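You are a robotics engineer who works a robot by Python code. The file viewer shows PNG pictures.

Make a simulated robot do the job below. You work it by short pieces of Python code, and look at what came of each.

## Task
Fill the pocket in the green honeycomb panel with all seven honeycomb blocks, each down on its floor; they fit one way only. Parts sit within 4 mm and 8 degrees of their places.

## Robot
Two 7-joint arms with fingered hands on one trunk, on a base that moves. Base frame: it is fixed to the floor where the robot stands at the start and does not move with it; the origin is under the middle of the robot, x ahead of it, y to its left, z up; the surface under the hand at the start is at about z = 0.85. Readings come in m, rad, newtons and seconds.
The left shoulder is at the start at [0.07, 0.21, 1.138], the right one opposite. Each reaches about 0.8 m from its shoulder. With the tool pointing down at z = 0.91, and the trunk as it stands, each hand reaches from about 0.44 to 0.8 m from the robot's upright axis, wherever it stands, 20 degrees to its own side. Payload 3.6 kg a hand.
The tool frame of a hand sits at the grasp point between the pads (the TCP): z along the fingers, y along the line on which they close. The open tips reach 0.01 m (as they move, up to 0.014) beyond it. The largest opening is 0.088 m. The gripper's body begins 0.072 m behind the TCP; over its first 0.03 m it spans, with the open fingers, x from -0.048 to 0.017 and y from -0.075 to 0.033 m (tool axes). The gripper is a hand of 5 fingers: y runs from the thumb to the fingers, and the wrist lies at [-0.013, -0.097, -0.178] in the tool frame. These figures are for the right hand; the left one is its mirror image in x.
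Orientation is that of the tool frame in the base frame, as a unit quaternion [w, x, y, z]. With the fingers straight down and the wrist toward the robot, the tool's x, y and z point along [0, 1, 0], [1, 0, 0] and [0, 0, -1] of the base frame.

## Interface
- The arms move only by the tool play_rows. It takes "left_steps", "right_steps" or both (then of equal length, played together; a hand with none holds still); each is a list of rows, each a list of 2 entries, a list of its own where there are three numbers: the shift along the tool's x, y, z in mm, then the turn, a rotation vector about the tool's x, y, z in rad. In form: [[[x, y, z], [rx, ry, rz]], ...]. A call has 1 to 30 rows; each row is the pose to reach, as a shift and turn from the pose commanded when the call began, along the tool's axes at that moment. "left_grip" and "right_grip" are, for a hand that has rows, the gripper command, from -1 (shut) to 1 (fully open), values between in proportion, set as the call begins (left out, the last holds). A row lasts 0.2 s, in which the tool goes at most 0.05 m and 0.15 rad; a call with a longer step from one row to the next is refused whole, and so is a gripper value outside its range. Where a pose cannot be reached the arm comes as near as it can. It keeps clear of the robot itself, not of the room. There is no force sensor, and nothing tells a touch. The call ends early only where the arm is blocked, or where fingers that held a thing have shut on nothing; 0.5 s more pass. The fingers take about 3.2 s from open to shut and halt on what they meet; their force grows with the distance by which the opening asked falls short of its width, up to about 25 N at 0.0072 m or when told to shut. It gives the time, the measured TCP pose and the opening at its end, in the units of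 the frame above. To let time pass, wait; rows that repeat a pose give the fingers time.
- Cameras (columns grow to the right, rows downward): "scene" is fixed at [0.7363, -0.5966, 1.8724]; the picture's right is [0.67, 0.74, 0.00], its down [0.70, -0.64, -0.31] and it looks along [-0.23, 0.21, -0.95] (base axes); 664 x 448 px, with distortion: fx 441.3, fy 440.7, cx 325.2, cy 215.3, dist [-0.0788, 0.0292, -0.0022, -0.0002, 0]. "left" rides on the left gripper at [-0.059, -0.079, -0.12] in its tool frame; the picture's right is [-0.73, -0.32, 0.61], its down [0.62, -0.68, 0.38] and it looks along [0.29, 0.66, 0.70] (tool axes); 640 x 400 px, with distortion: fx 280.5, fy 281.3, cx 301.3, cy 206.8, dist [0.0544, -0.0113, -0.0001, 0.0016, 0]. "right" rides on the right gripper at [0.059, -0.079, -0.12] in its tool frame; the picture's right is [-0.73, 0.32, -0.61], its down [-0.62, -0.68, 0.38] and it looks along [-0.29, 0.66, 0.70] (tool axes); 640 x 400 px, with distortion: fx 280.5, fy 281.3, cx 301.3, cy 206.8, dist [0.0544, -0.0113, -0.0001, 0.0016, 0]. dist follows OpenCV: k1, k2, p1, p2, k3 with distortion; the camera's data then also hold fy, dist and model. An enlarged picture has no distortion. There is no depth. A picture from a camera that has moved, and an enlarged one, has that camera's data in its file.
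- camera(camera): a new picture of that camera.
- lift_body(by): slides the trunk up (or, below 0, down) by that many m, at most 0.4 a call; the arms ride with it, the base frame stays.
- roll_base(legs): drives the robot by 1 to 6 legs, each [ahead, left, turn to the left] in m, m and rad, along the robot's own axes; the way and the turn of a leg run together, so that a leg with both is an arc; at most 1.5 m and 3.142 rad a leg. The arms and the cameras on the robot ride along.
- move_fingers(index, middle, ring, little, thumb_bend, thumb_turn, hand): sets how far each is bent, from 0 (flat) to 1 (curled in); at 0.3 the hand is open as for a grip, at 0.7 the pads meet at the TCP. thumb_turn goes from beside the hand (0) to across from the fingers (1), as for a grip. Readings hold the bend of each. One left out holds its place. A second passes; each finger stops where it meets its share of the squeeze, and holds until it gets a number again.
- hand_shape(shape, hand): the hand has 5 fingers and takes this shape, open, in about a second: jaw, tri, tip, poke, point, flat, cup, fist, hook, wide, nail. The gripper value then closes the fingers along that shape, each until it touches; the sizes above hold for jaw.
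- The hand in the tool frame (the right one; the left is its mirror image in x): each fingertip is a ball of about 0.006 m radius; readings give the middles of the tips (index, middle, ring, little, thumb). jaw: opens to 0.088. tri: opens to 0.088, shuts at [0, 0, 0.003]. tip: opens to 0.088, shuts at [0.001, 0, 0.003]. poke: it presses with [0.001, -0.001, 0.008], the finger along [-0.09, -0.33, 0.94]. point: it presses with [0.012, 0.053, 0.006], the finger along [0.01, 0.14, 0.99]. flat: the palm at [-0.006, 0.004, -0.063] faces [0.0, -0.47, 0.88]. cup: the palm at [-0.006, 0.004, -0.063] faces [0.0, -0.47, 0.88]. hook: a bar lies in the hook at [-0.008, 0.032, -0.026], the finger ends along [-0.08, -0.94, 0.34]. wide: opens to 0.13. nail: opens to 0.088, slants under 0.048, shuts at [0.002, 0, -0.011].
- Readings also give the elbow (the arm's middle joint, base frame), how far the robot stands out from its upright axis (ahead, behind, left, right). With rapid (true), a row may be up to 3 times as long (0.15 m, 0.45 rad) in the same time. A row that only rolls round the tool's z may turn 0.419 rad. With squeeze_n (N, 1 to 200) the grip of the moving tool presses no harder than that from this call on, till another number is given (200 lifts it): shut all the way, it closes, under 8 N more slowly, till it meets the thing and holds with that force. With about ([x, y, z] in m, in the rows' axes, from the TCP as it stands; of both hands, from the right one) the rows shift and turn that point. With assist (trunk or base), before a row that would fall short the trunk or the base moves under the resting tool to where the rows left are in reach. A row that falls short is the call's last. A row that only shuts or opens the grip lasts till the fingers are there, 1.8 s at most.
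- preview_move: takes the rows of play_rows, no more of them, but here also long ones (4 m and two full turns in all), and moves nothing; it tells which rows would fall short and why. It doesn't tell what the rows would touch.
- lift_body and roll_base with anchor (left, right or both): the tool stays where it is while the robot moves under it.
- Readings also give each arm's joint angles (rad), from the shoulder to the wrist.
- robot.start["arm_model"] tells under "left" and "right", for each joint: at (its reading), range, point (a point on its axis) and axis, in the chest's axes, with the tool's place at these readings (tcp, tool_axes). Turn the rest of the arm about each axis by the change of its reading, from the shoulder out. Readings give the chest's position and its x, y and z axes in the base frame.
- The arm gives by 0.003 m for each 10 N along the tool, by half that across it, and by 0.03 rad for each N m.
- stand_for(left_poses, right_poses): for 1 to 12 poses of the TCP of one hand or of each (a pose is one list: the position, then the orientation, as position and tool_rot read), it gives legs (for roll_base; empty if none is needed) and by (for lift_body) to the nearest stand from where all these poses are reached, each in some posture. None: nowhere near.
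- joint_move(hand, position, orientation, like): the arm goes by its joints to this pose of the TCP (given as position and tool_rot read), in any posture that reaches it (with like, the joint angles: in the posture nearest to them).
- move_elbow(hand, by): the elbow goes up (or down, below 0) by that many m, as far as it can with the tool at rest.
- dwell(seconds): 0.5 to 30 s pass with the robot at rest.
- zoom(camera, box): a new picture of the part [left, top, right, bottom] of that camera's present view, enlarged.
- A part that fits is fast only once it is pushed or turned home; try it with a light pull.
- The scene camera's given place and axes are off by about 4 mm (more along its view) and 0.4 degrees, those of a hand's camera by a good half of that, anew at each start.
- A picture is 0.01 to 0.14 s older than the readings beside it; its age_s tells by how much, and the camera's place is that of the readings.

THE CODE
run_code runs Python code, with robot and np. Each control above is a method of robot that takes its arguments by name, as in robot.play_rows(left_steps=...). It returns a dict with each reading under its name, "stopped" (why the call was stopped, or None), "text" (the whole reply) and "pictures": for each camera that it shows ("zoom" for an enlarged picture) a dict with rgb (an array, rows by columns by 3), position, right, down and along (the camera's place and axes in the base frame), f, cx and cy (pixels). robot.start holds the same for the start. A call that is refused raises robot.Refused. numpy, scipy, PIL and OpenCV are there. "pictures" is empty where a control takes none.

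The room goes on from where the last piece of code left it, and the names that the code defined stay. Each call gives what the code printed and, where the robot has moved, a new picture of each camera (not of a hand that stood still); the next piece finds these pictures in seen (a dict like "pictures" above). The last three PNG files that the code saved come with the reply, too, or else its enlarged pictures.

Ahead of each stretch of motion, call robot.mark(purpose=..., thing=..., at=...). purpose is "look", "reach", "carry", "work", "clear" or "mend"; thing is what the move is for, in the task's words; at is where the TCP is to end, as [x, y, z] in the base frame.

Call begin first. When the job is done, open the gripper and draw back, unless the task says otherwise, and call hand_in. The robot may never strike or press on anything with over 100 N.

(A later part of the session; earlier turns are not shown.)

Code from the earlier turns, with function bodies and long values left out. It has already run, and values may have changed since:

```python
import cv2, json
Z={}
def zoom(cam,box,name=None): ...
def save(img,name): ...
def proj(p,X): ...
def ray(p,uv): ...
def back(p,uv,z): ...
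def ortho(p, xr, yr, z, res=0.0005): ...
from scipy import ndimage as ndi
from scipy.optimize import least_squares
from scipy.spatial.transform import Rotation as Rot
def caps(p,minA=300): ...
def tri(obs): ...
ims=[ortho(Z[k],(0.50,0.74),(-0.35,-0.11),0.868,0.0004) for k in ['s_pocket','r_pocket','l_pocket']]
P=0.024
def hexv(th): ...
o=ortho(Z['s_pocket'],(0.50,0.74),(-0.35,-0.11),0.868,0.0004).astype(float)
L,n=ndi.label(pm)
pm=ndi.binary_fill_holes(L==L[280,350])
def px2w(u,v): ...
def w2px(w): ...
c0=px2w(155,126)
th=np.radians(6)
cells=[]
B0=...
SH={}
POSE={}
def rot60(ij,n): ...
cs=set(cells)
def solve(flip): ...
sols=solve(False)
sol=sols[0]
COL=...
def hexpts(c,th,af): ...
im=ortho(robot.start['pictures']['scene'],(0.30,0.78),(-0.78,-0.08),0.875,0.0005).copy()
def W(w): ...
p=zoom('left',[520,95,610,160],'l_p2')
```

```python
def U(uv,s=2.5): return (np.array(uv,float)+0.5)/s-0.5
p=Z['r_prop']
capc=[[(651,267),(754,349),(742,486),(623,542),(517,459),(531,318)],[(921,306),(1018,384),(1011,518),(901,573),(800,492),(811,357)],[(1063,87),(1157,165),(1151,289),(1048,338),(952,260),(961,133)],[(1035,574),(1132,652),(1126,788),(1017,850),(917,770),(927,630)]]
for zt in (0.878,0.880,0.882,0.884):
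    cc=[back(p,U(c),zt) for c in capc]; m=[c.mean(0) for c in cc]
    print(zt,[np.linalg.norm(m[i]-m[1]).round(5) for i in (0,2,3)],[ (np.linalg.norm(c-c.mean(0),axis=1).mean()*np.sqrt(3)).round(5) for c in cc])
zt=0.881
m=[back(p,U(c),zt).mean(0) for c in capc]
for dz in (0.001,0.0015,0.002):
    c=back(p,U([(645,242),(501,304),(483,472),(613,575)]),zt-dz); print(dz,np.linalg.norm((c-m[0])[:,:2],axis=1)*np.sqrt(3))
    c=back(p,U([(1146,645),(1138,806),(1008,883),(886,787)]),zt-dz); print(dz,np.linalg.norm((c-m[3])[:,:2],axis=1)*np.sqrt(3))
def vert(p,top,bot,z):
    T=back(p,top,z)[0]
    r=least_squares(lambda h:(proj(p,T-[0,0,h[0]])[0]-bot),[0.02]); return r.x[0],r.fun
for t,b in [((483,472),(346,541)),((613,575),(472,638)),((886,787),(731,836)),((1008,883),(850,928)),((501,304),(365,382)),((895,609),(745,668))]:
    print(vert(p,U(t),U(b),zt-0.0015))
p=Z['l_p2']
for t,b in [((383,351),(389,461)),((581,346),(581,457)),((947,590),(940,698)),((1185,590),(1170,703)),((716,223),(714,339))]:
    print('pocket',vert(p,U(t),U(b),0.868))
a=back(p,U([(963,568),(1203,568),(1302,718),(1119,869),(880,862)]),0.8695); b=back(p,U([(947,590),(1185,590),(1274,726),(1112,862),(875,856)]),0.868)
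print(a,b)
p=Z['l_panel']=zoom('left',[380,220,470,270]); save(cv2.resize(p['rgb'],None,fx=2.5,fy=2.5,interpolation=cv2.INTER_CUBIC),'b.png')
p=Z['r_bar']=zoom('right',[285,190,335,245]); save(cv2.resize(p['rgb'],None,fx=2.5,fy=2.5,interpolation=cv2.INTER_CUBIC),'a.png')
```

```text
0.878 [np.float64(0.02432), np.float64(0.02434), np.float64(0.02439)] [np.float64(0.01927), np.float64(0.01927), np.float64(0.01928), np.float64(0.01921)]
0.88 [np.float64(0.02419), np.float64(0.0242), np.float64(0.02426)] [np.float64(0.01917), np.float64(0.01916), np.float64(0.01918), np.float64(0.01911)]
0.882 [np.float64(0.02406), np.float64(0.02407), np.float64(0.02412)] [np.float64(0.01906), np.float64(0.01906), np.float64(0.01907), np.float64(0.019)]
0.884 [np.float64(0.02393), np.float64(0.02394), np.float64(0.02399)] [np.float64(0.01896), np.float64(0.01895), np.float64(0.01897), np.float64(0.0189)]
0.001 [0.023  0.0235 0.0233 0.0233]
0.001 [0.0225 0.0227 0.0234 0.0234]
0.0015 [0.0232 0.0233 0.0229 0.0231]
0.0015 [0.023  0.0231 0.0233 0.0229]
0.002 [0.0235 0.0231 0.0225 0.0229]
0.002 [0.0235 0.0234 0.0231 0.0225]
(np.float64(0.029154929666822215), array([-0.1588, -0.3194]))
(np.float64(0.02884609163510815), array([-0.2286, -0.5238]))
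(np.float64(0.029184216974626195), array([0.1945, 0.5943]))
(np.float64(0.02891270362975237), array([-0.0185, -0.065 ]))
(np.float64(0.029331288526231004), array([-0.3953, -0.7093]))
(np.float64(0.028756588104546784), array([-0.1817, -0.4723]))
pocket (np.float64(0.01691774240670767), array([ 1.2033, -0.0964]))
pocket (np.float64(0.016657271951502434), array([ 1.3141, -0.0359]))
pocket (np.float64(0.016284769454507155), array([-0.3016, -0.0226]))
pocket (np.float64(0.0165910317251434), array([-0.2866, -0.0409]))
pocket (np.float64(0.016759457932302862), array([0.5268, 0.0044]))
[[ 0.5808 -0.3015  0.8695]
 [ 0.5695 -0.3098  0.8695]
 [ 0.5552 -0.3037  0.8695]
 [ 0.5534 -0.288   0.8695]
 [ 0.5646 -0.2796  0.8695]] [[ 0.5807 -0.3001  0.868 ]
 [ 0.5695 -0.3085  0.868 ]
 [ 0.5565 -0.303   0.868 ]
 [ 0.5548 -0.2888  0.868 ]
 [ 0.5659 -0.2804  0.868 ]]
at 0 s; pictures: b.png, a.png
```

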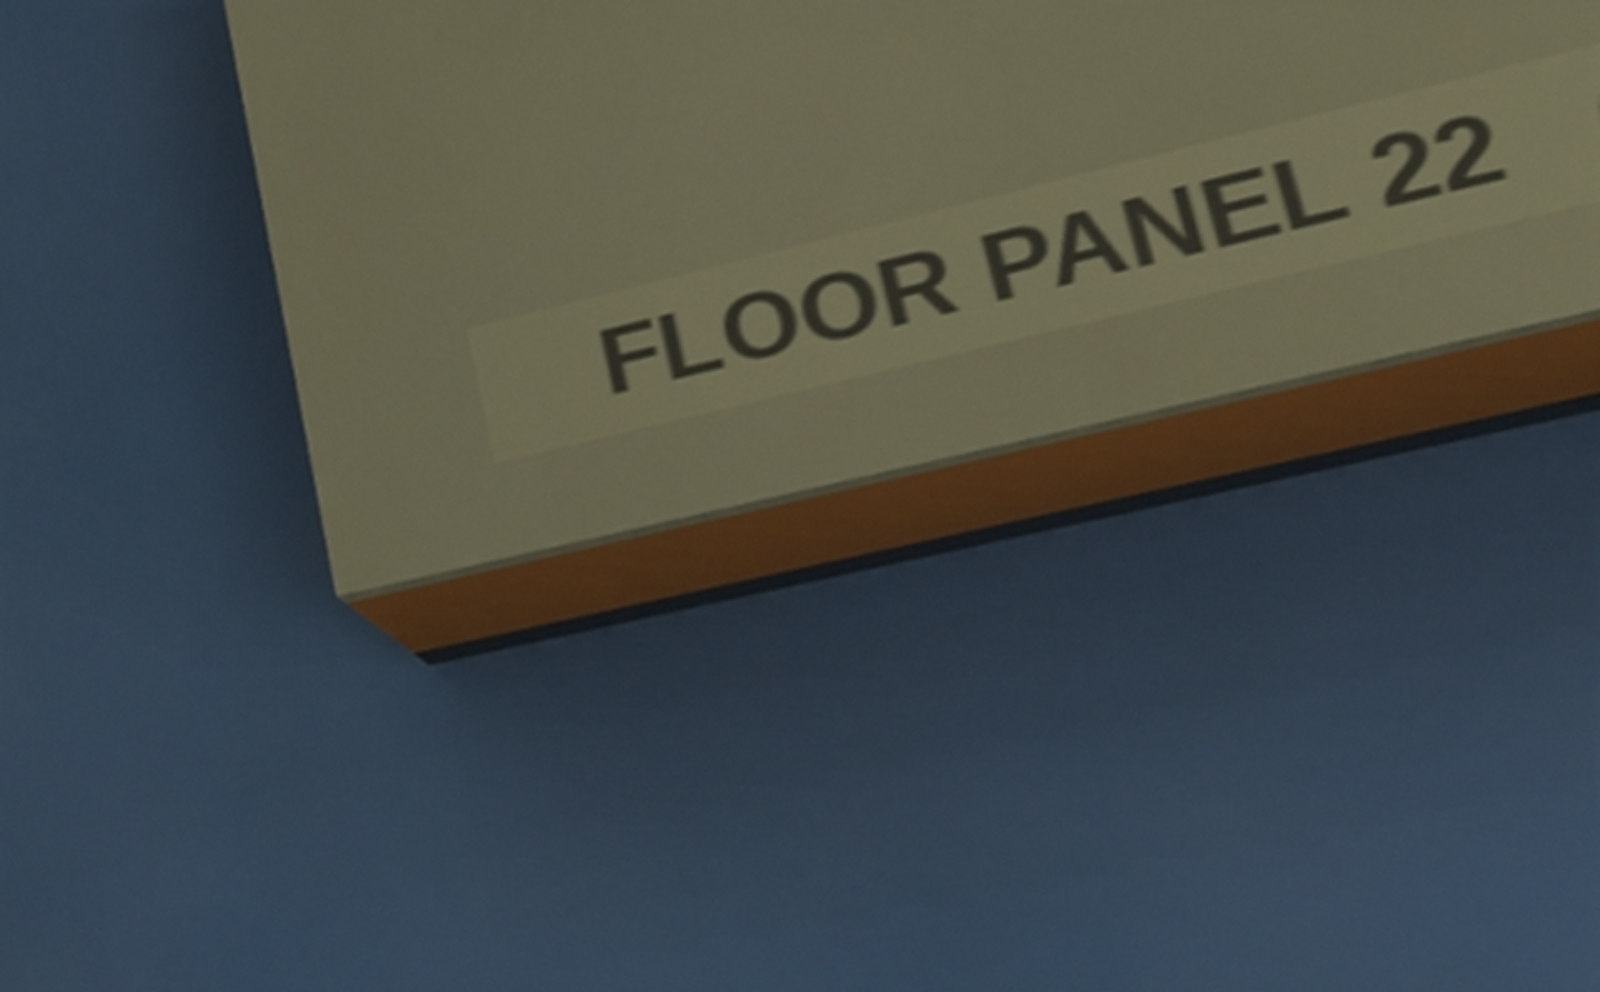

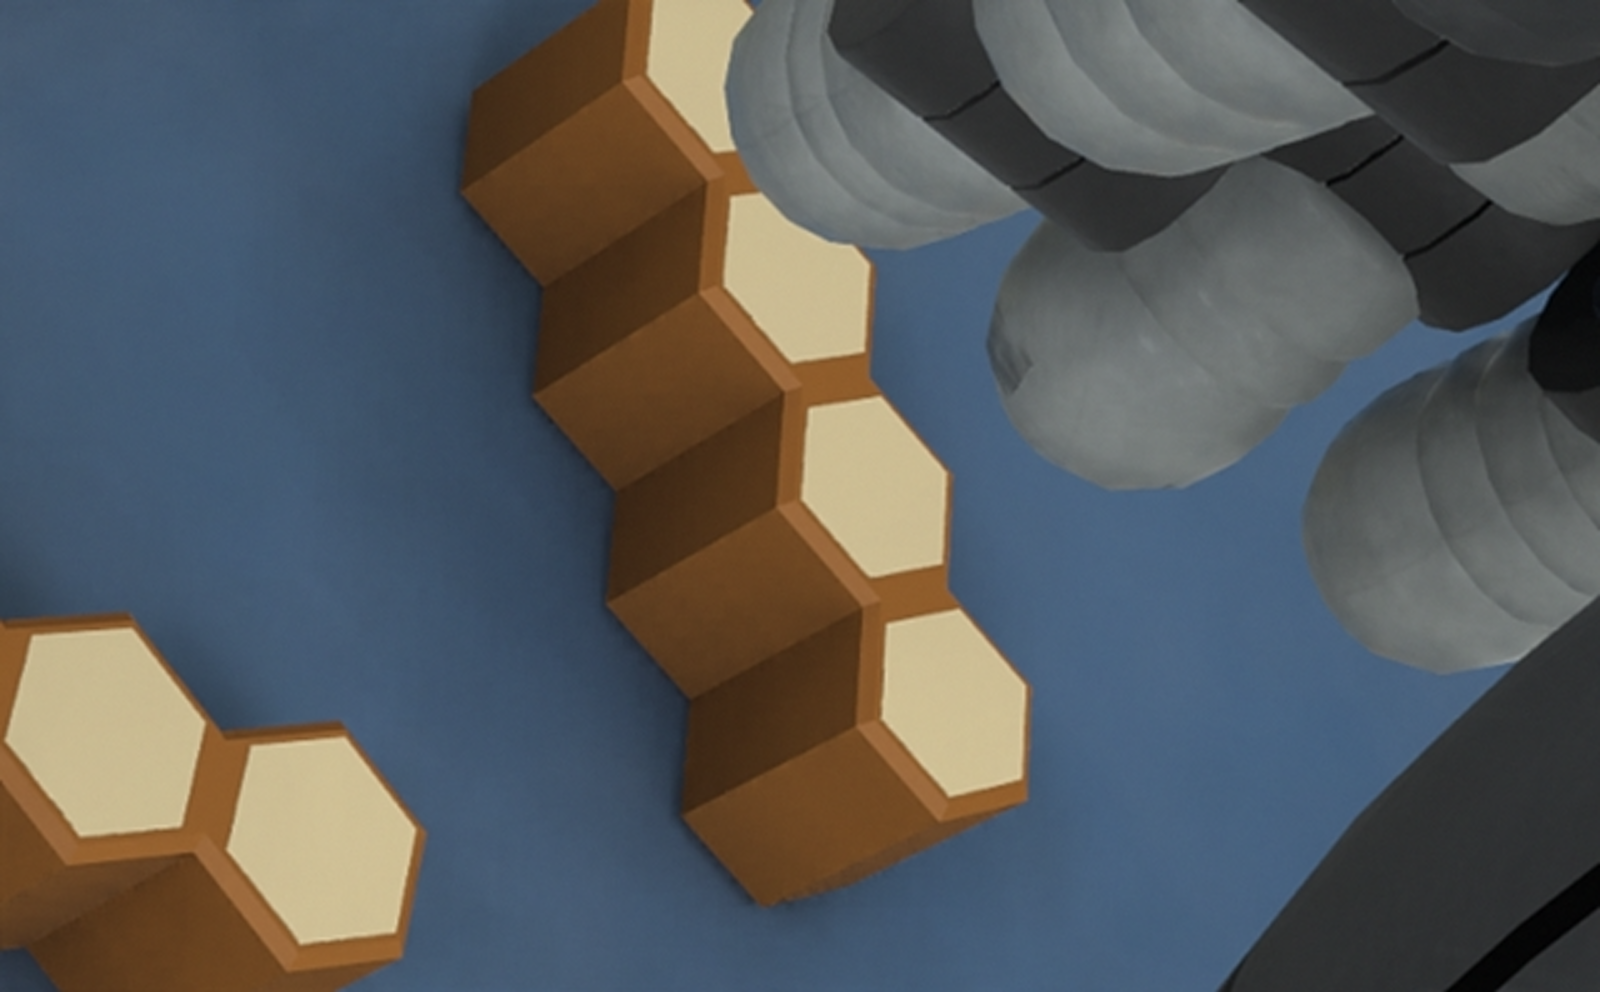

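```python
AM=robot.start['arm_model']['right']
q0=np.array(AM['at']); RG=np.array(AM['range']); PT=np.array(AM['point']); AX=np.array(AM['axis']); AX/=np.linalg.norm(AX,axis=1)[:,None]
TA=np.array(AM['tool_axes']).T
def rodr(a,t):
    K=np.array([[0,-a[2],a[1]],[a[2],0,-a[0]],[-a[1],a[0],0]]); return np.eye(3)+np.sin(t)*K+(1-np.cos(t))*K@K
def fk(q,full=False):
    R=np.eye(3);t=np.zeros(3);pts=[];axs=[]
    for i in range(7):
        pts.append(R@PT[i]+t);axs.append(R@AX[i])
        Ri=rodr(AX[i],q[i]-q0[i]); t=t+R@(PT[i]-Ri@PT[i]); R=R@Ri
    p=R@np.array(AM['tcp'])+t
    return (p,R@TA,np.array(pts),np.array(axs)) if full else (p,R@TA)
def Rdown(psi):
    a=np.radians(psi); y=np.array([np.cos(a),np.sin(a),0]); z=np.array([0,0,-1.]); return np.stack([np.cross(y,z),y,z],1)
MID=RG.mean(1);HALF=(RG[:,1]-RG[:,0])/2
def ik(p,R,q,it=60):
    q=q.copy()
    for k in range(it):
        pp,RR,pts,axs=fk(q,True)
        e=np.r_[p-pp,0.3*Rot.from_matrix(R@RR.T).as_rotvec()]
        J=np.vstack([np.cross(axs,pp-pts).T,0.3*axs.T])
        Ji=J.T@np.linalg.inv(J@J.T+1e-4*np.eye(6))
        m=HALF-np.abs(q-MID); g=-np.sign(q-MID)*np.exp(-m/0.25)*0.4*(k<it-8)
        dq=Ji@e+(np.eye(7)-Ji@J)@g
        dq*=min(1,0.3/np.abs(dq).max()) if np.abs(dq).max()>0 else 1
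        q=np.clip(q+dq,RG[:,0],RG[:,1])
    return q,np.linalg.norm(e),(HALF-np.abs(q-MID))
def cellw(c): return c0+np.array(c)@hexv(th)
def mid(k,a,b): return (np.array(B0[k][a])+B0[k][b])/2
def midp(a,b): return (cellw(a)+cellw(b))/2
G={'pistol':(mid('pistol',1,2),96.7,midp((-3,-4),(-3,-5)),-24),
'archE':(mid('arch',2,3),128.4,midp((-2,-5),(-1,-6)),36),
'archC':(mid('arch',1,2),68.4,midp((-2,-5),(-2,-4)),-24),
'bar4a':(mid('bar4',1,2),-41.9,midp((0,-5),(1,-5)),-84),
'bar4b':(mid('bar4',1,2),138.1,midp((0,-5),(1,-5)),96),
'bar3a':(mid('bar3',1,2),13,midp((-1,0),(-2,0)),96),
'bar3b':(mid('bar3',1,2),13,midp((-1,0),(-2,0)),-84),
'wormE':(mid('worm',0,1),-75.4,midp((0,-3),(1,-4)),36),
'wormC':(mid('worm',1,2),-135.4,midp((0,-3),(0,-2)),-24),
'wormC2':(mid('worm',1,2),44.6,midp((0,-3),(0,-2)),156),
'wave':(mid('wave',1,2),63.9,midp((-2,-1),(-2,-2)),-24),
'prop':(mid('prop',0,1),25.5,midp((-1,-3),(-1,-2)),-24)}
def tochest(p,R,st):
    Rz=rodr([0,0,1],st[2]); return Rz.T@(np.array(p)-[st[0],st[1],1.137+st[3]]),Rz.T@R
import time
def evalst(st,verbose=True):
    out={}
    for k,(a,pa,b,pb) in G.items():
        o=[]
        for xy,ps in ((a,pa),(b,pb)):
            q=q0.copy()
            q,e,m=ik(*tochest([*xy,0.90],Rdown(ps/2),st),q,20)
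            q,e,m=ik(*tochest([*xy,0.90],Rdown(ps),st),q,50)
            o.append('%5.2f(%d)'%(m.min(),m.argmin()+1) if e<1e-3 else '   X    ')
        out[k]=o
    print(st,' | '.join(k+':'+''.join(v) for k,v in out.items()))
t=time.time()
for st in [(0,0,0,0),(0.1,-0.15,0,0.1),(0.1,-0.2,0,0.15),(0.15,-0.2,0,0.15),(0.2,-0.15,-0.4,0.15),(0.15,-0.15,-0.4,0.15),(0.15,-0.15,0,0.2)]: evalst(st)
print(time.time()-t)
ps=robot.start['pictures']['scene']
print('table edge',back(ps,[(170,223),(564,104)],0.85))
print('base',back(ps,[(378,130),(365,160),(300,180),(335,80)],0.25))
_=zoom('scene',[200,0,440,200])
```

```text
(0, 0, 0, 0) pistol:   X     0.13(2) | archE:   X     0.03(1) | archC:   X     0.08(2) | bar4a:   X       X     | bar4b:   X       X     | bar3a: 0.50(6)   X     | bar3b: 0.50(6)   X     | wormE:   X       X     | wormC:   X       X     | wormC2:   X       X     | wave:   X       X     | prop: 0.71(6)   X    
(0.1, -0.15, 0, 0.1) pistol: 0.35(6)   X     | archE:   X       X     | archC: 0.37(6)   X     | bar4a: 0.24(6)   X     | bar4b:   X     0.38(6) | bar3a: 0.51(4)   X     | bar3b: 0.51(4)   X     | wormE: 0.20(6)   X     | wormC:   X       X     | wormC2: 0.18(6)   X     | wave: 0.38(6)   X     | prop: 0.20(4)   X    
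(0.1, -0.2, 0, 0.15) pistol: 0.54(6)   X     | archE: 0.00(6)   X     | archC: 0.52(6)   X     | bar4a: 0.22(6)   X     | bar4b:   X     0.43(6) | bar3a: 0.53(4)   X     | bar3b: 0.53(4)   X     | wormE: 0.21(6)   X     | wormC:   X       X     | wormC2: 0.38(6)   X     | wave: 0.36(5)   X     | prop: 0.23(4)   X    
(0.15, -0.2, 0, 0.15) pistol: 0.51(4)   X     | archE: 0.07(6) 0.53(6) | archC: 0.55(5)   X     | bar4a: 0.16(6)   X     | bar4b:   X     0.53(6) | bar3a: 0.38(4)   X     | bar3b: 0.38(4)   X     | wormE: 0.16(6)   X     | wormC: 0.00(6)   X     | wormC2: 0.49(6)   X     | wave: 0.33(5)   X     | prop: 0.13(4)   X    
(0.2, -0.15, -0.4, 0.15) pistol: 0.33(6)   X     | archE:   X       X     | archC: 0.38(6)   X     | bar4a:   X       X     | bar4b:   X     0.42(6) | bar3a: 0.55(4)   X     | bar3b: 0.55(4)   X     | wormE: 0.23(6)   X     | wormC:   X       X     | wormC2: 0.23(6)   X     | wave: 0.33(6)   X     | prop: 0.27(4)   X    
(0.15, -0.15, -0.4, 0.15) pistol: 0.32(6)   X     | archE:   X       X     | archC: 0.34(6)   X     | bar4a:   X       X     | bar4b:   X       X     | bar3a: 0.64(6)   X     | bar3b: 0.64(6)   X     | wormE:   X       X     | wormC:   X       X     | wormC2:   X       X     | wave: 0.30(6)   X     | prop: 0.39(4)   X    
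(0.15, -0.15, 0, 0.2) pistol: 0.55(5) 0.12(6) | archE: 0.02(6) 0.66(4) | archC: 0.49(5) 0.12(6) | bar4a: 0.29(6)   X     | bar4b:   X     0.50(6) | bar3a: 0.59(4) 0.56(6) | bar3b: 0.59(4)   X     | wormE: 0.33(6) 0.68(6) | wormC: 0.06(6)   X     | wormC2: 0.22(6)   X     | wave: 0.16(5)   X     | prop: 0.36(4)   X    
2.5986006259918213
table edge [[ 0.2449 -0.6651  0.85  ]
 [ 0.6847  0.3302  0.85  ]]
base [[ 0.2065  0.1769  0.25  ]
 [ 0.2696  0.0416  0.25  ]
 [ 0.1596 -0.2113  0.25  ]
 [-0.0942  0.2103  0.25  ]]
at 0 s; pictures: 017_zoom.png
```

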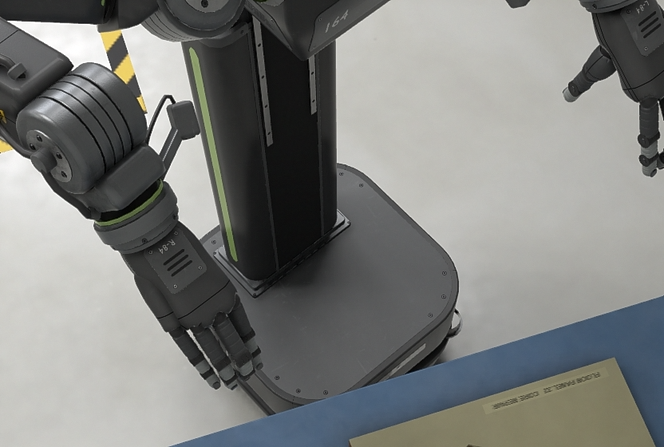

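```python
pr=robot.start['pictures']['right']; pl=robot.start['pictures']['left']
print('legs',back(pr,[(143,394)],0.03),back(pl,[(396,325)],0.03),back(pl,[(374,318)],0.08))
print('table corner',back(ps,[(170,223),(564,104),(220,447),(663,340)],0.85))
def sweep(xy,st,z=0.90,mm=0.08):
    sh=np.array(st[:2])+(rodr([0,0,1],st[2])@[0.07,-0.21,0])[:2]
    a0=round(np.degrees(np.arctan2(*(xy-sh)[::-1]))/5)*5+25
    q,e,m=ik(*tochest([*xy,z],Rdown(a0),st),q0,60)
    if e>1e-3: return None
    out=[]
    for s in (-5,5):
        qq=q.copy();a=a0
        while abs(a-a0)<200:
            qq,e,m=ik(*tochest([*xy,z],Rdown(a+s),st),qq,18)
            if e>1e-3 or m.min()<mm: break
            a+=s
        out.append(a)
    return tuple(out)
LOC={'pis':mid('pistol',1,2),'arch':mid('arch',1,2),'bar4':mid('bar4',1,2),'worm':mid('worm',0,1),'wave':mid('wave',1,2),'prop':mid('prop',0,1),'Ppis':midp((-3,-4),(-3,-5)),'Parch':midp((-2,-5),(-2,-4)),'Pbar4':midp((0,-5),(1,-5)),'Pbar3':midp((-1,0),(-2,0)),'Pwave':midp((-2,-1),(-2,-2))}
t=time.time()
for st in [(0.15,-0.15,0,0.2),(0.2,-0.15,0,0.2),(0.2,-0.1,0,0.2),(0.2,-0.15,0,0.24),(0.2,-0.1,0,0.24),(0.25,-0.1,0,0.24),(0.25,-0.1,-0.2,0.24),(0.15,-0.15,0.2,0.24),(0.15,-0.15,0.4,0.24)]:
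    print(st,{k:sweep(v,st) for k,v in LOC.items()})
print(time.time()-t)
_=zoom('left',[300,290,420,370]); _=zoom('right',[100,340,220,400])
```

```text
legs [[ 0.325  -0.6396  0.03  ]] [[0.7091 0.2611 0.03  ]] [[0.7621 0.3153 0.08  ]]
table corner [[ 0.2449 -0.6651  0.85  ]
 [ 0.6847  0.3302  0.85  ]
 [ 0.7211 -0.8841  0.85  ]
 [ 1.2385  0.0072  0.85  ]]
(0.15, -0.15, 0, 0.2) {'pis': (-55, 35), 'arch': (-75, 10), 'bar4': (-105, 100), 'worm': (-135, 55), 'wave': (-100, 0), 'prop': (-30, 200), 'Ppis': (-5, 175), 'Parch': (-10, 160), 'Pbar4': (-60, 135), 'Pbar3': (-50, 135), 'Pwave': (-40, 150)}
(0.2, -0.15, 0, 0.2) {'pis': (-55, 55), 'arch': (-75, 15), 'bar4': (-70, 115), 'worm': (-140, 65), 'wave': (-110, -5), 'prop': (-30, 195), 'Ppis': (0, 220), 'Parch': (0, 195), 'Pbar4': (-10, 160), 'Pbar3': (-25, 155), 'Pwave': (0, 170)}
(0.2, -0.1, 0, 0.2) {'pis': (-80, 20), 'arch': (-95, 0), 'bar4': (-100, 100), 'worm': (-145, 45), 'wave': (-130, -15), 'prop': (-45, 55), 'Ppis': (-10, 230), 'Parch': (-10, 195), 'Pbar4': (-15, 155), 'Pbar3': (-5, 160), 'Pwave': (-5, 175)}
(0.2, -0.15, 0, 0.24) {'pis': (-60, 40), 'arch': (-80, 10), 'bar4': (-125, 115), 'worm': (-150, 60), 'wave': (-120, -5), 'prop': (-35, 195), 'Ppis': (-50, 225), 'Parch': (-50, 195), 'Pbar4': (-15, 155), 'Pbar3': (-5, 150), 'Pwave': (-5, 170)}
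(0.2, -0.1, 0, 0.24) {'pis': (-80, 20), 'arch': (-135, 0), 'bar4': (-140, 100), 'worm': (-145, 30), 'wave': (-160, -25), 'prop': (-50, 40), 'Ppis': (-55, 230), 'Parch': (-20, 200), 'Pbar4': (-20, 155), 'Pbar3': (-10, 155), 'Pwave': (-10, 175)}
(0.25, -0.1, 0, 0.24) {'pis': (-85, 25), 'arch': (-110, 0), 'bar4': (-100, 125), 'worm': (-160, 45), 'wave': (-150, -35), 'prop': (-45, 50), 'Ppis': (-60, 230), 'Parch': (-55, 230), 'Pbar4': (-20, 195), 'Pbar3': (-40, 185), 'Pwave': (-45, 215)}
(0.25, -0.1, -0.2, 0.24) {'pis': (-75, 20), 'arch': (-95, 175), 'bar4': (-135, 100), 'worm': (-145, 40), 'wave': (-150, -15), 'prop': (-50, 185), 'Ppis': (-60, 235), 'Parch': (-60, 200), 'Pbar4': (-20, 160), 'Pbar3': (-10, 155), 'Pwave': (-50, 175)}
(0.15, -0.15, 0.2, 0.24) {'pis': (-65, 40), 'arch': (-105, 5), 'bar4': (-145, 110), 'worm': (-150, 45), 'wave': (-135, -25), 'prop': (-35, 55), 'Ppis': (-10, 235), 'Parch': (-10, 195), 'Pbar4': (-20, 150), 'Pbar3': (-10, 150), 'Pwave': (-5, 165)}
(0.15, -0.15, 0.4, 0.24) {'pis': None, 'arch': None, 'bar4': (-130, 15), 'worm': None, 'wave': None, 'prop': (-35, 70), 'Ppis': (-10, 80), 'Parch': (-10, 235), 'Pbar4': (-20, 200), 'Pbar3': (-5, 175), 'Pwave': (-5, 200)}
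14.987549304962158
at 0 s; pictures: 018_zoom.png, 019_zoom.png
```

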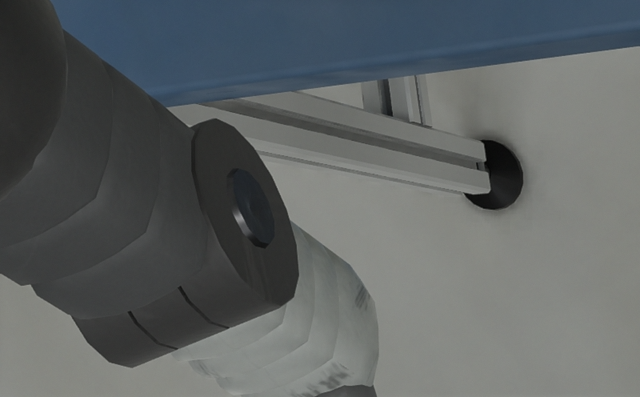

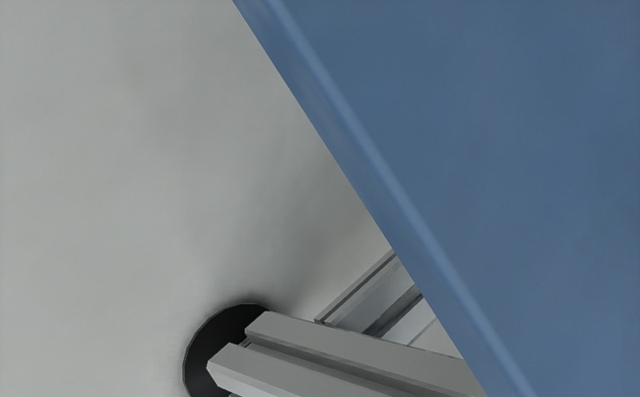

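```python
S=PT[1].copy(); Wp=PT[5].copy(); E=PT[3].copy()
Wt=TA.T@(Wp-np.array(AM['tcp'])); print('wrist in tool',Wt)
q4s=np.linspace(0.0,2.6,600); d4=np.array([np.linalg.norm(E+rodr(AX[3],t-q0[3])@(Wp-E)-S) for t in q4s]); im4=d4.argmax(); print(q4s[im4],d4.max(),d4[-1])
def rodv(a,t):
    K=np.array([[0,-a[2],a[1]],[a[2],0,-a[0]],[-a[1],a[0],0]]); t=np.asarray(t)[...,None,None]; return np.eye(3)+np.sin(t)*K+(1-np.cos(t))*(K@K)
def ang(a,u,v): # angle about a from u to v
    return np.arctan2(np.cross(u,v)@a,(u*v).sum(-1)-(u@a)*(v@a))
def dec3(R,a,b,c):
    v=R@c; ph=ang(b,a,c); be=np.arccos(np.clip(v@a,-1,1)); out=[]
    for s in (1,-1):
        t2=s*be-ph; R2=rodv(b,t2); t1=ang(a,R2@c,v); R12=rodv(a,t1)@R2
        R3=np.swapaxes(R12,-1,-2)@R; t3=ang(c,np.broadcast_to(b,v.shape),R3@b)
        out.append(np.stack([t1,t2,t3],-1))
    return out
SW=np.radians(np.arange(-180,180,4))
def aik(p,R):
    w=p+R@Wt; d=np.linalg.norm(w-S)
    if d>d4.max() or d<d4[-1]: return None
    q4=np.interp(-d,-d4[im4:],q4s[im4:]); R4=rodr(AX[3],q4-q0[3]); w0=E+R4@(Wp-E)
    def fr(n,e):
        n=n/np.linalg.norm(n); e=e-n*(e@n); e/=np.linalg.norm(e); return np.stack([n,e,np.cross(n,e)],1)
    n=(w-S)/d
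    Rs=rodv(n,SW)@fr(n,np.array([0,0,1.]))@fr(w0-S,E-S).T   # swivel 0: elbow up; +90: elbow to the right
    el=S+Rs@(E-S)
    Rw=R4.T@np.swapaxes(Rs,-1,-2)@R@TA.T
    qs=[]
    for A in dec3(Rs,*AX[:3]):
        for Bq in dec3(Rw,*AX[4:]):
            q=np.concatenate([A,np.full((len(SW),1),q4-q0[3]),Bq],1)+q0
            qs.append((q-MID+np.pi)%(2*np.pi)-np.pi+MID)
    qs=np.array(qs); return qs,(HALF-np.abs(qs-MID)),el
qs,m,el=aik(*fk(q0)); i=np.unravel_index(np.abs(qs-q0).sum(-1).argmin(),qs.shape[:2]); print(i,np.degrees(SW[i[1]]),qs[i],q0)
BR=i[0]
PS=np.arange(-180,240,4)
def fmap(xy,st,z=0.90):
    M=np.full((4,len(SW),len(PS)),-1.)
    for j,a in enumerate(PS):
        r=aik(*tochest([*xy,z],Rdown(a),st))
        if r is not None: M[:,:,j]=r[1].min(-1)
    return M
def show(sts,name):
    rows=[]
    for st in sts:
        row=[]
        for k,v in LOC.items():
            M=fmap(v,st); im=np.zeros(M.shape[1:]+(3,),np.uint8)+40
            oth=np.delete(M,BR,0).max(0)
            im[...,1]=np.where(M[BR]>0,100+np.clip(M[BR],0,0.3)*500,40); im[...,0]=np.where((oth>0)&(M[BR]<=0),120,40)
            im=cv2.resize(im,None,fx=1.5,fy=1.5,interpolation=0)
            for a in (-90,0,90,180): im[:,int((a+180)/4*1.5)]=(200,200,255) if a==0 else (100,100,160)
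            for a in (-90,0,90): im[int((a+180)/4*1.5)]=(100,100,160)
            im[0]=255;im[:,0]=255
            cv2.putText(im,k+(' '+str(st) if k=='pis' else ''),(3,12),0,0.33,(255,255,255)); row.append(im)
        rows.append(np.hstack(row))
    save(np.vstack(rows),name)
show([(0.15,-0.15,0,0.1),(0.15,-0.15,0,0.2),(0.2,-0.15,0,0.2),(0.2,-0.1,0,0.24),(0.25,-0.1,0,0.2),(0.25,-0.15,-0.4,0.2),(0.3,-0.15,-0.4,0.24)],'a.png')
```

```text
wrist in tool [-0.0126 -0.0969 -0.1778]
0.19532554257095158 0.6007705451039816 0.21657614111679882
(np.int64(1), np.int64(64)) 76.0 [ 0.7205  2.1833 -0.4762  2.134   1.9695 -0.9682  0.2627] [ 0.7372  2.1649 -0.4775  2.134   1.9532 -0.9882  0.2726]
at 0 s; pictures: a.png
```

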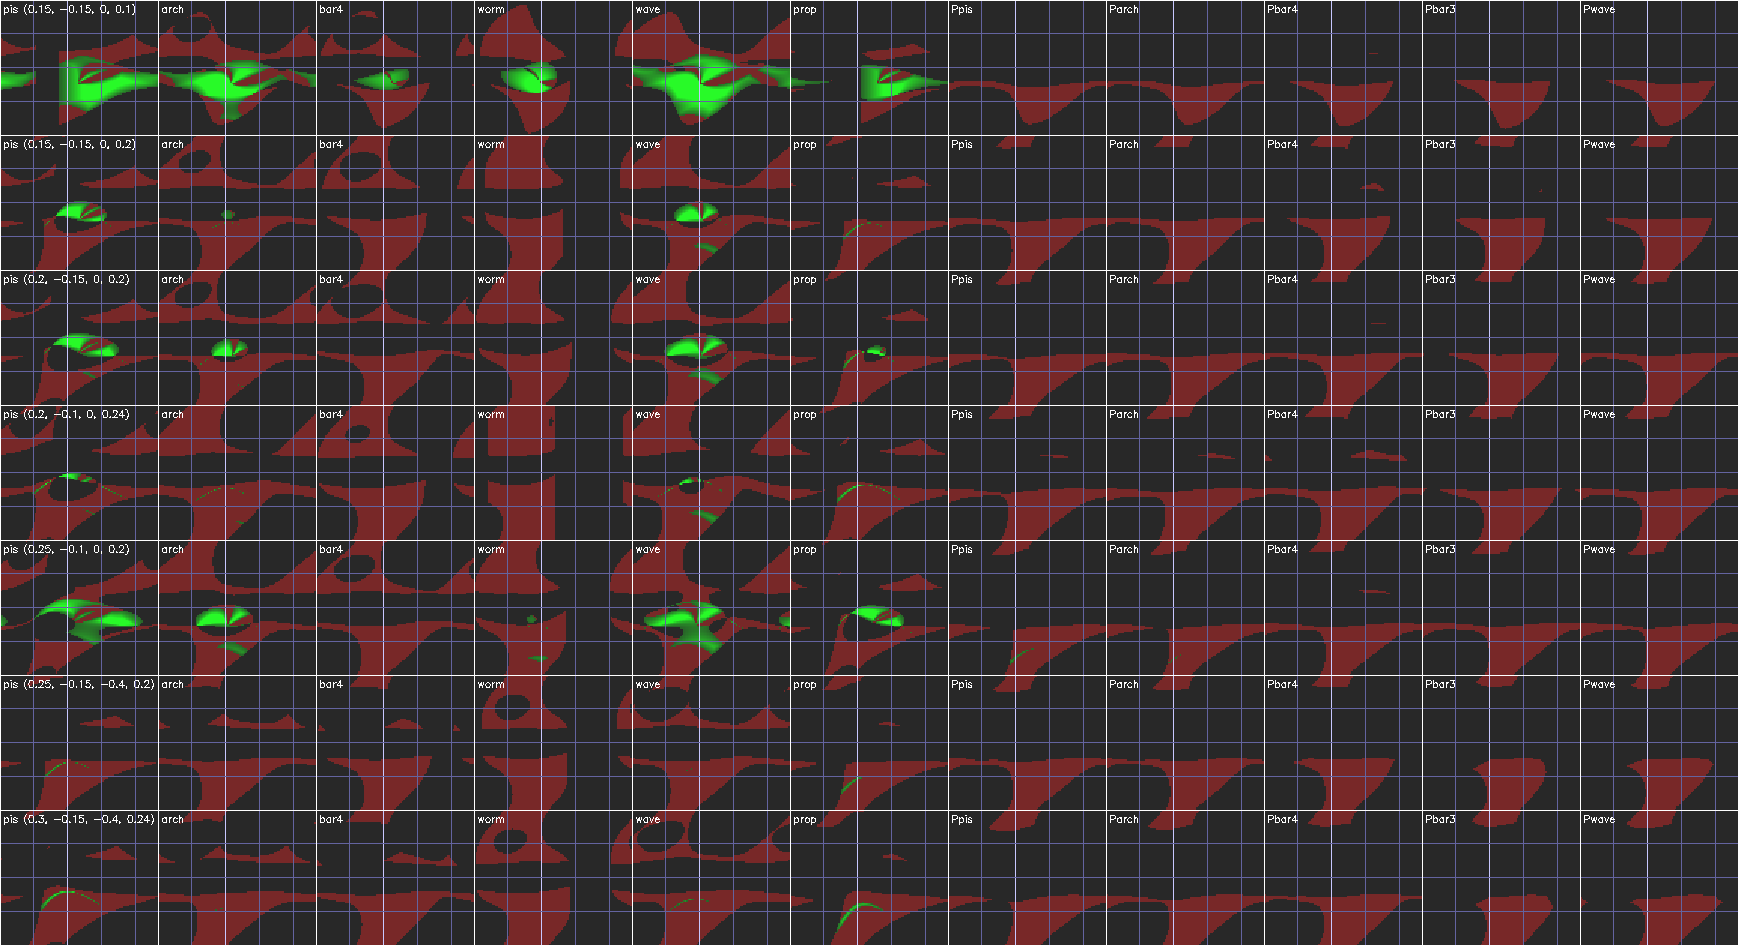

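```python
def show(sts,name):
    rows=[]
    for st in sts:
        row=[]
        for k,v in LOC.items():
            M=fmap(v,st)[:,45:]; im=np.zeros(M.shape[1:]+(3,),np.uint8)+30
            im[...,1]=np.where(M[3]>0,100+np.clip(M[3],0,0.3)*500,30); im[...,0]=np.where(M[2]>0,100+np.clip(M[2],0,0.3)*500,30)
            im=cv2.resize(im,None,fx=1.5,fy=3,interpolation=0)
            for a in (-90,0,90,180): im[:,int((a+180)/4*1.5)]=(200,200,255) if a==0 else (100,100,160)
            im[int(90/4*3)]=(100,100,160)
            im[0]=255;im[:,0]=255
            cv2.putText(im,k+(' '+str(st) if k=='pis' else ''),(3,12),0,0.33,(255,255,255)); row.append(im)
        rows.append(np.hstack(row))
    save(np.vstack(rows),name)
show([(0.15,-0.15,0,0.1),(0.15,-0.15,0,0.2),(0.2,-0.15,0,0.2),(0.2,-0.1,0,0.24),(0.2,-0.1,-0.2,0.24),(0.25,-0.1,0,0.2),(0.25,-0.15,-0.4,0.2),(0.3,-0.15,-0.4,0.24)],'a.png')
def marg(xy,psi,st,z=0.90):
    r=aik(*tochest([*xy,z],Rdown(psi),st))
    if r is None: return -1
    return r[1][3,45:].min(-1).max()
for st in [(0.15,-0.15,0,0.2),(0.2,-0.15,0,0.2),(0.2,-0.1,0,0.24),(0.2,-0.1,-0.2,0.24),(0.25,-0.15,-0.4,0.2),(0.3,-0.15,-0.4,0.24)]:
    print(st,' '.join('%s %.2f/%.2f'%(k,marg(a,pa,st),marg(b,pb,st)) for k,(a,pa,b,pb) in G.items()))
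```

```text
(0.15, -0.15, 0, 0.2) pistol 0.57/0.11 archE 0.11/0.66 archC 0.50/0.16 bar4a 0.42/0.10 bar4b -1.00/0.62 bar3a 0.59/0.70 bar3b 0.59/0.06 wormE 0.44/0.82 wormC 0.13/0.26 wormC2 0.23/-1.00 wave 0.42/0.19 prop 0.36/0.23
(0.2, -0.15, 0, 0.2) pistol 0.19/0.03 archE 0.19/0.50 archC 0.55/0.08 bar4a 0.37/0.03 bar4b 0.08/0.70 bar3a 0.47/0.75 bar3b 0.47/0.06 wormE 0.41/0.73 wormC 0.16/0.18 wormC2 0.43/0.18 wave 0.31/0.13 prop 0.29/0.14
(0.2, -0.1, 0, 0.24) pistol 0.45/0.21 archE 0.08/0.64 archC 0.40/0.21 bar4a 0.54/0.07 bar4b -1.00/0.66 bar3a 0.71/0.74 bar3b 0.71/0.07 wormE 0.60/0.84 wormC 0.23/0.22 wormC2 -1.00/0.14 wave 0.29/0.15 prop 0.53/0.17
(0.2, -0.1, -0.2, 0.24) pistol 0.51/0.20 archE -0.08/0.77 archC 0.40/0.20 bar4a 0.53/0.12 bar4b -1.00/0.57 bar3a 0.78/0.65 bar3b 0.78/0.06 wormE 0.56/0.88 wormC -1.00/0.28 wormC2 -1.00/-1.00 wave 0.29/0.21 prop 0.56/0.23
(0.25, -0.15, -0.4, 0.2) pistol 0.50/0.08 archE 0.14/0.61 archC 0.54/0.13 bar4a 0.36/0.05 bar4b -0.09/0.63 bar3a 0.54/0.46 bar3b 0.54/-0.15 wormE 0.38/0.73 wormC 0.11/0.21 wormC2 0.40/-0.08 wave 0.45/0.14 prop 0.32/0.19
(0.3, -0.15, -0.4, 0.24) pistol 0.60/0.08 archE 0.22/0.58 archC 0.59/0.09 bar4a 0.35/0.01 bar4b 0.10/0.66 bar3a 0.55/0.54 bar3b 0.55/-0.13 wormE 0.40/0.73 wormC 0.18/0.14 wormC2 0.45/0.14 wave 0.48/0.09 prop 0.39/0.11
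at 0 s; pictures: a.png
```

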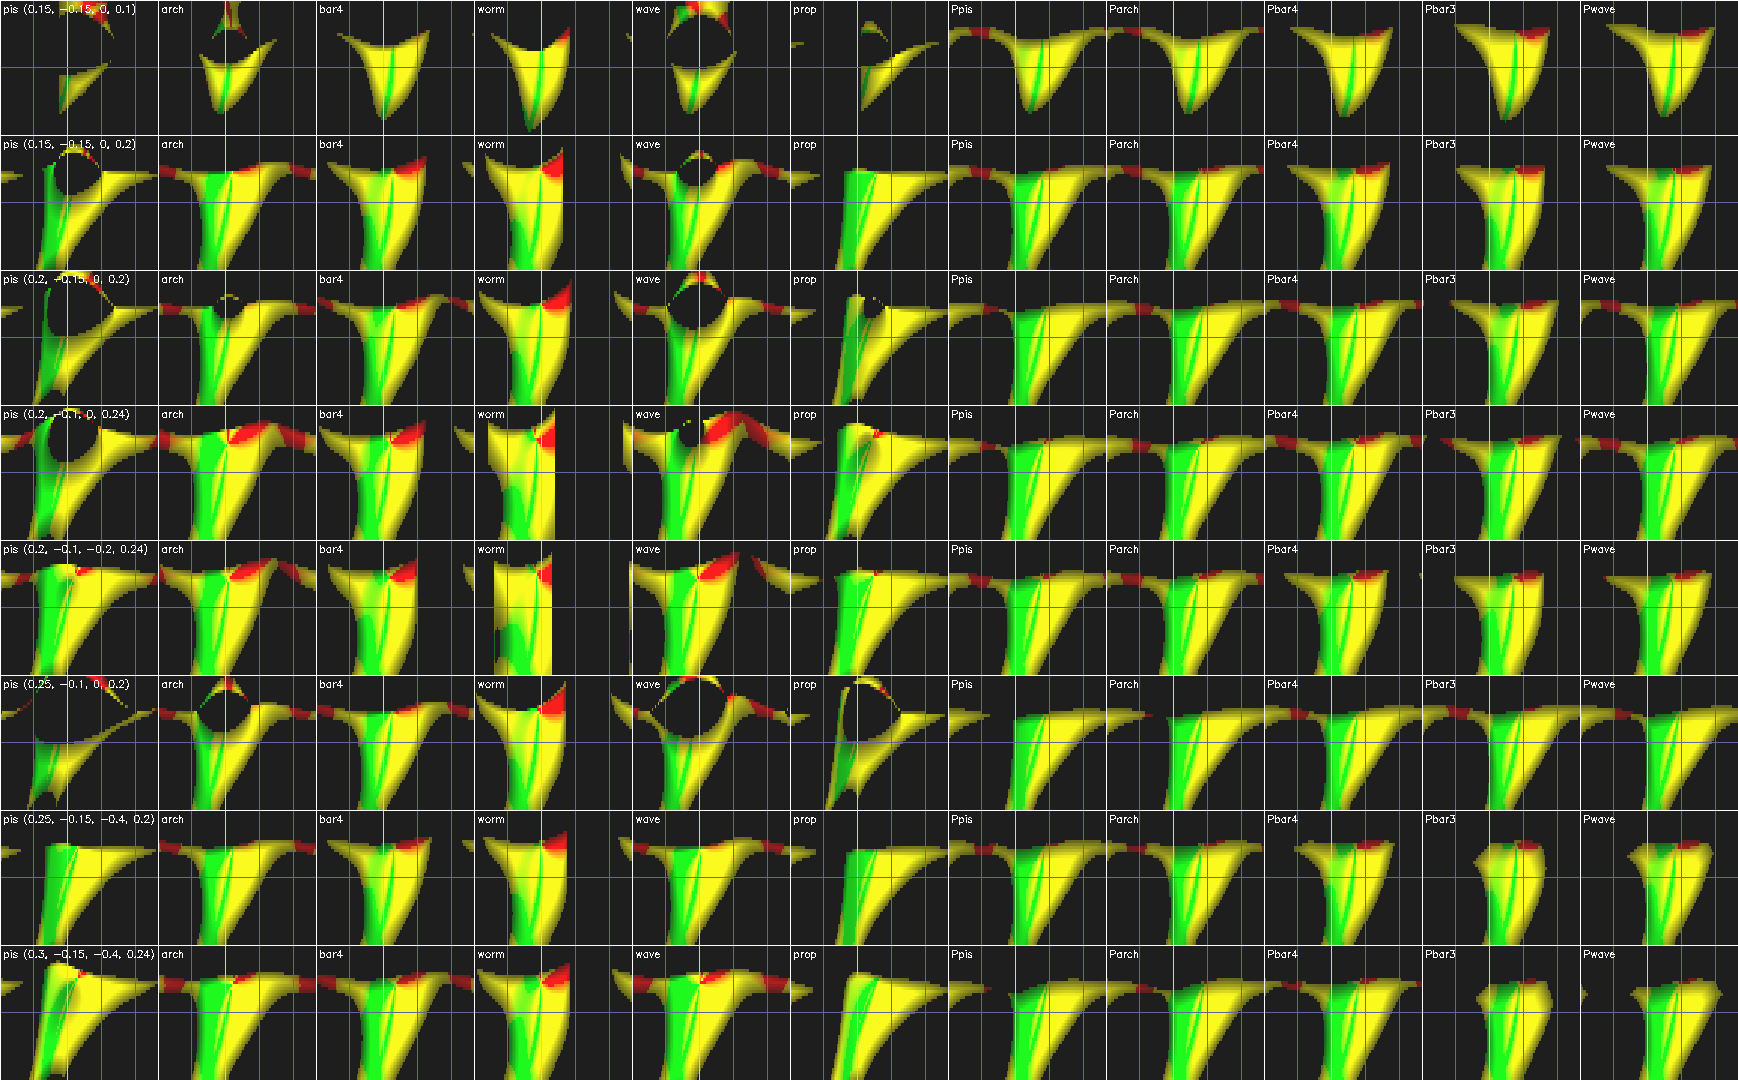

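```python
GR={'pistol':((1,2),96.7,((-3,-4),(-3,-5)),-24),
'arch':((2,3),128.4,((-2,-5),(-1,-6)),36),
'bar4':((2,1),-41.9,((0,-5),(1,-5)),96),
'bar3':((1,2),13,((-1,0),(0,0)),96),
'worm':((1,0),-75.4,((0,-3),(1,-4)),36),
'wave':((1,2),63.9,((-2,-1),(-2,-2)),-24),
'prop':((0,3),85.5,((-1,-3),(0,-4)),36)}
def allm(st,z=0.885):
    return np.array([[marg(mid(k,*a),pa,st,z),marg(midp(*b),pb,st,z)] for k,(a,pa,b,pb) in GR.items()])
res=[]
t=time.time()
for x in (0.14,0.17,0.2,0.23,0.26):
  for y in (-0.09,-0.12,-0.15,-0.18,-0.21):
    for h in (0.1,0,-0.1,-0.2,-0.3,-0.4):
      for z in (0.22,0.25):
        st=(x,y,h,z); res.append((min(allm(st).min(),allm(st,0.935).min()+0.05),st))
res.sort(reverse=True); print(time.time()-t)
for r in res[:12]: print(r, np.round(allm(r[1]).ravel(),2),np.round(allm(r[1],0.935).ravel(),2))
show([r[1] for r in res[:6]],'a.png')
```

```text
7.5743348598480225
(np.float64(0.15627506616830278), (0.14, -0.18, 0, 0.22)) [0.64 0.16 0.16 0.8  0.42 0.6  0.68 0.5  0.44 0.85 0.5  0.22 0.78 0.82] [0.53 0.14 0.14 0.65 0.36 0.63 0.53 0.61 0.37 0.78 0.5  0.2  0.63 0.75]
(np.float64(0.15447723439146682), (0.14, -0.18, 0.1, 0.25)) [0.65 0.16 0.17 0.83 0.46 0.64 0.74 0.61 0.51 0.89 0.49 0.23 0.82 0.88] [0.28 0.1  0.19 0.67 0.4  0.66 0.57 0.66 0.42 0.81 0.39 0.19 0.67 0.79]
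(np.float64(0.15363376935160433), (0.17, -0.18, -0.1, 0.25)) [0.66 0.15 0.17 0.85 0.44 0.62 0.75 0.32 0.46 0.81 0.51 0.23 0.82 0.84] [0.63 0.12 0.18 0.71 0.37 0.63 0.58 0.5  0.39 0.79 0.53 0.21 0.68 0.76]
(np.float64(0.15316385907594032), (0.14, -0.21, 0, 0.22)) [0.71 0.15 0.22 0.79 0.38 0.63 0.64 0.39 0.38 0.83 0.57 0.22 0.72 0.79] [0.59 0.14 0.19 0.67 0.31 0.64 0.48 0.54 0.32 0.76 0.46 0.21 0.57 0.72]
(np.float64(0.1423717679957761), (0.2, -0.12, 0.1, 0.25)) [0.33 0.26 0.14 0.66 0.54 0.73 0.72 0.77 0.64 0.86 0.32 0.15 0.64 0.78] [0.12 0.11 0.17 0.49 0.48 0.72 0.56 0.76 0.53 0.69 0.26 0.1  0.3  0.61]
(np.float64(0.1413275926441604), (0.14, -0.21, 0.1, 0.25)) [0.72 0.14 0.25 0.82 0.41 0.66 0.7  0.52 0.44 0.87 0.55 0.23 0.78 0.83] [0.56 0.11 0.25 0.68 0.34 0.68 0.53 0.66 0.36 0.79 0.38 0.19 0.61 0.75]
(np.float64(0.14031757656144705), (0.2, -0.18, -0.2, 0.25)) [0.69 0.14 0.2  0.81 0.42 0.65 0.72 0.3  0.45 0.75 0.53 0.21 0.81 0.8 ] [0.64 0.1  0.2  0.68 0.35 0.66 0.55 0.43 0.36 0.77 0.54 0.19 0.65 0.74]
(np.float64(0.1367495632097146), (0.23, -0.15, -0.3, 0.25)) [0.62 0.18 0.15 0.82 0.45 0.64 0.75 0.35 0.47 0.76 0.45 0.18 0.75 0.81] [0.56 0.09 0.15 0.65 0.38 0.64 0.58 0.45 0.4  0.76 0.46 0.16 0.69 0.73]
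(np.float64(0.13532966375760536), (0.2, -0.18, -0.3, 0.22)) [0.61 0.14 0.15 0.77 0.39 0.55 0.67 0.18 0.39 0.66 0.52 0.18 0.75 0.72] [0.53 0.14 0.15 0.67 0.35 0.6  0.52 0.31 0.32 0.7  0.53 0.16 0.62 0.71]
(np.float64(0.13348060126099498), (0.17, -0.18, 0, 0.25)) [0.67 0.14 0.23 0.81 0.43 0.68 0.7  0.56 0.48 0.87 0.51 0.21 0.8  0.83] [0.64 0.08 0.21 0.64 0.37 0.69 0.54 0.66 0.38 0.79 0.47 0.17 0.63 0.75]
(np.float64(0.13098342044716205), (0.17, -0.21, -0.1, 0.22)) [0.71 0.13 0.25 0.75 0.34 0.67 0.61 0.35 0.36 0.78 0.59 0.21 0.69 0.77] [0.56 0.12 0.21 0.64 0.28 0.65 0.45 0.47 0.29 0.74 0.59 0.2  0.53 0.7 ]
(np.float64(0.13047120129213735), (0.17, -0.15, 0, 0.25)) [0.59 0.2  0.13 0.8  0.5  0.64 0.75 0.63 0.55 0.9  0.41 0.21 0.76 0.87] [0.51 0.08 0.15 0.64 0.42 0.67 0.59 0.69 0.45 0.82 0.43 0.17 0.7  0.79]
at 0 s; pictures: a.png
```

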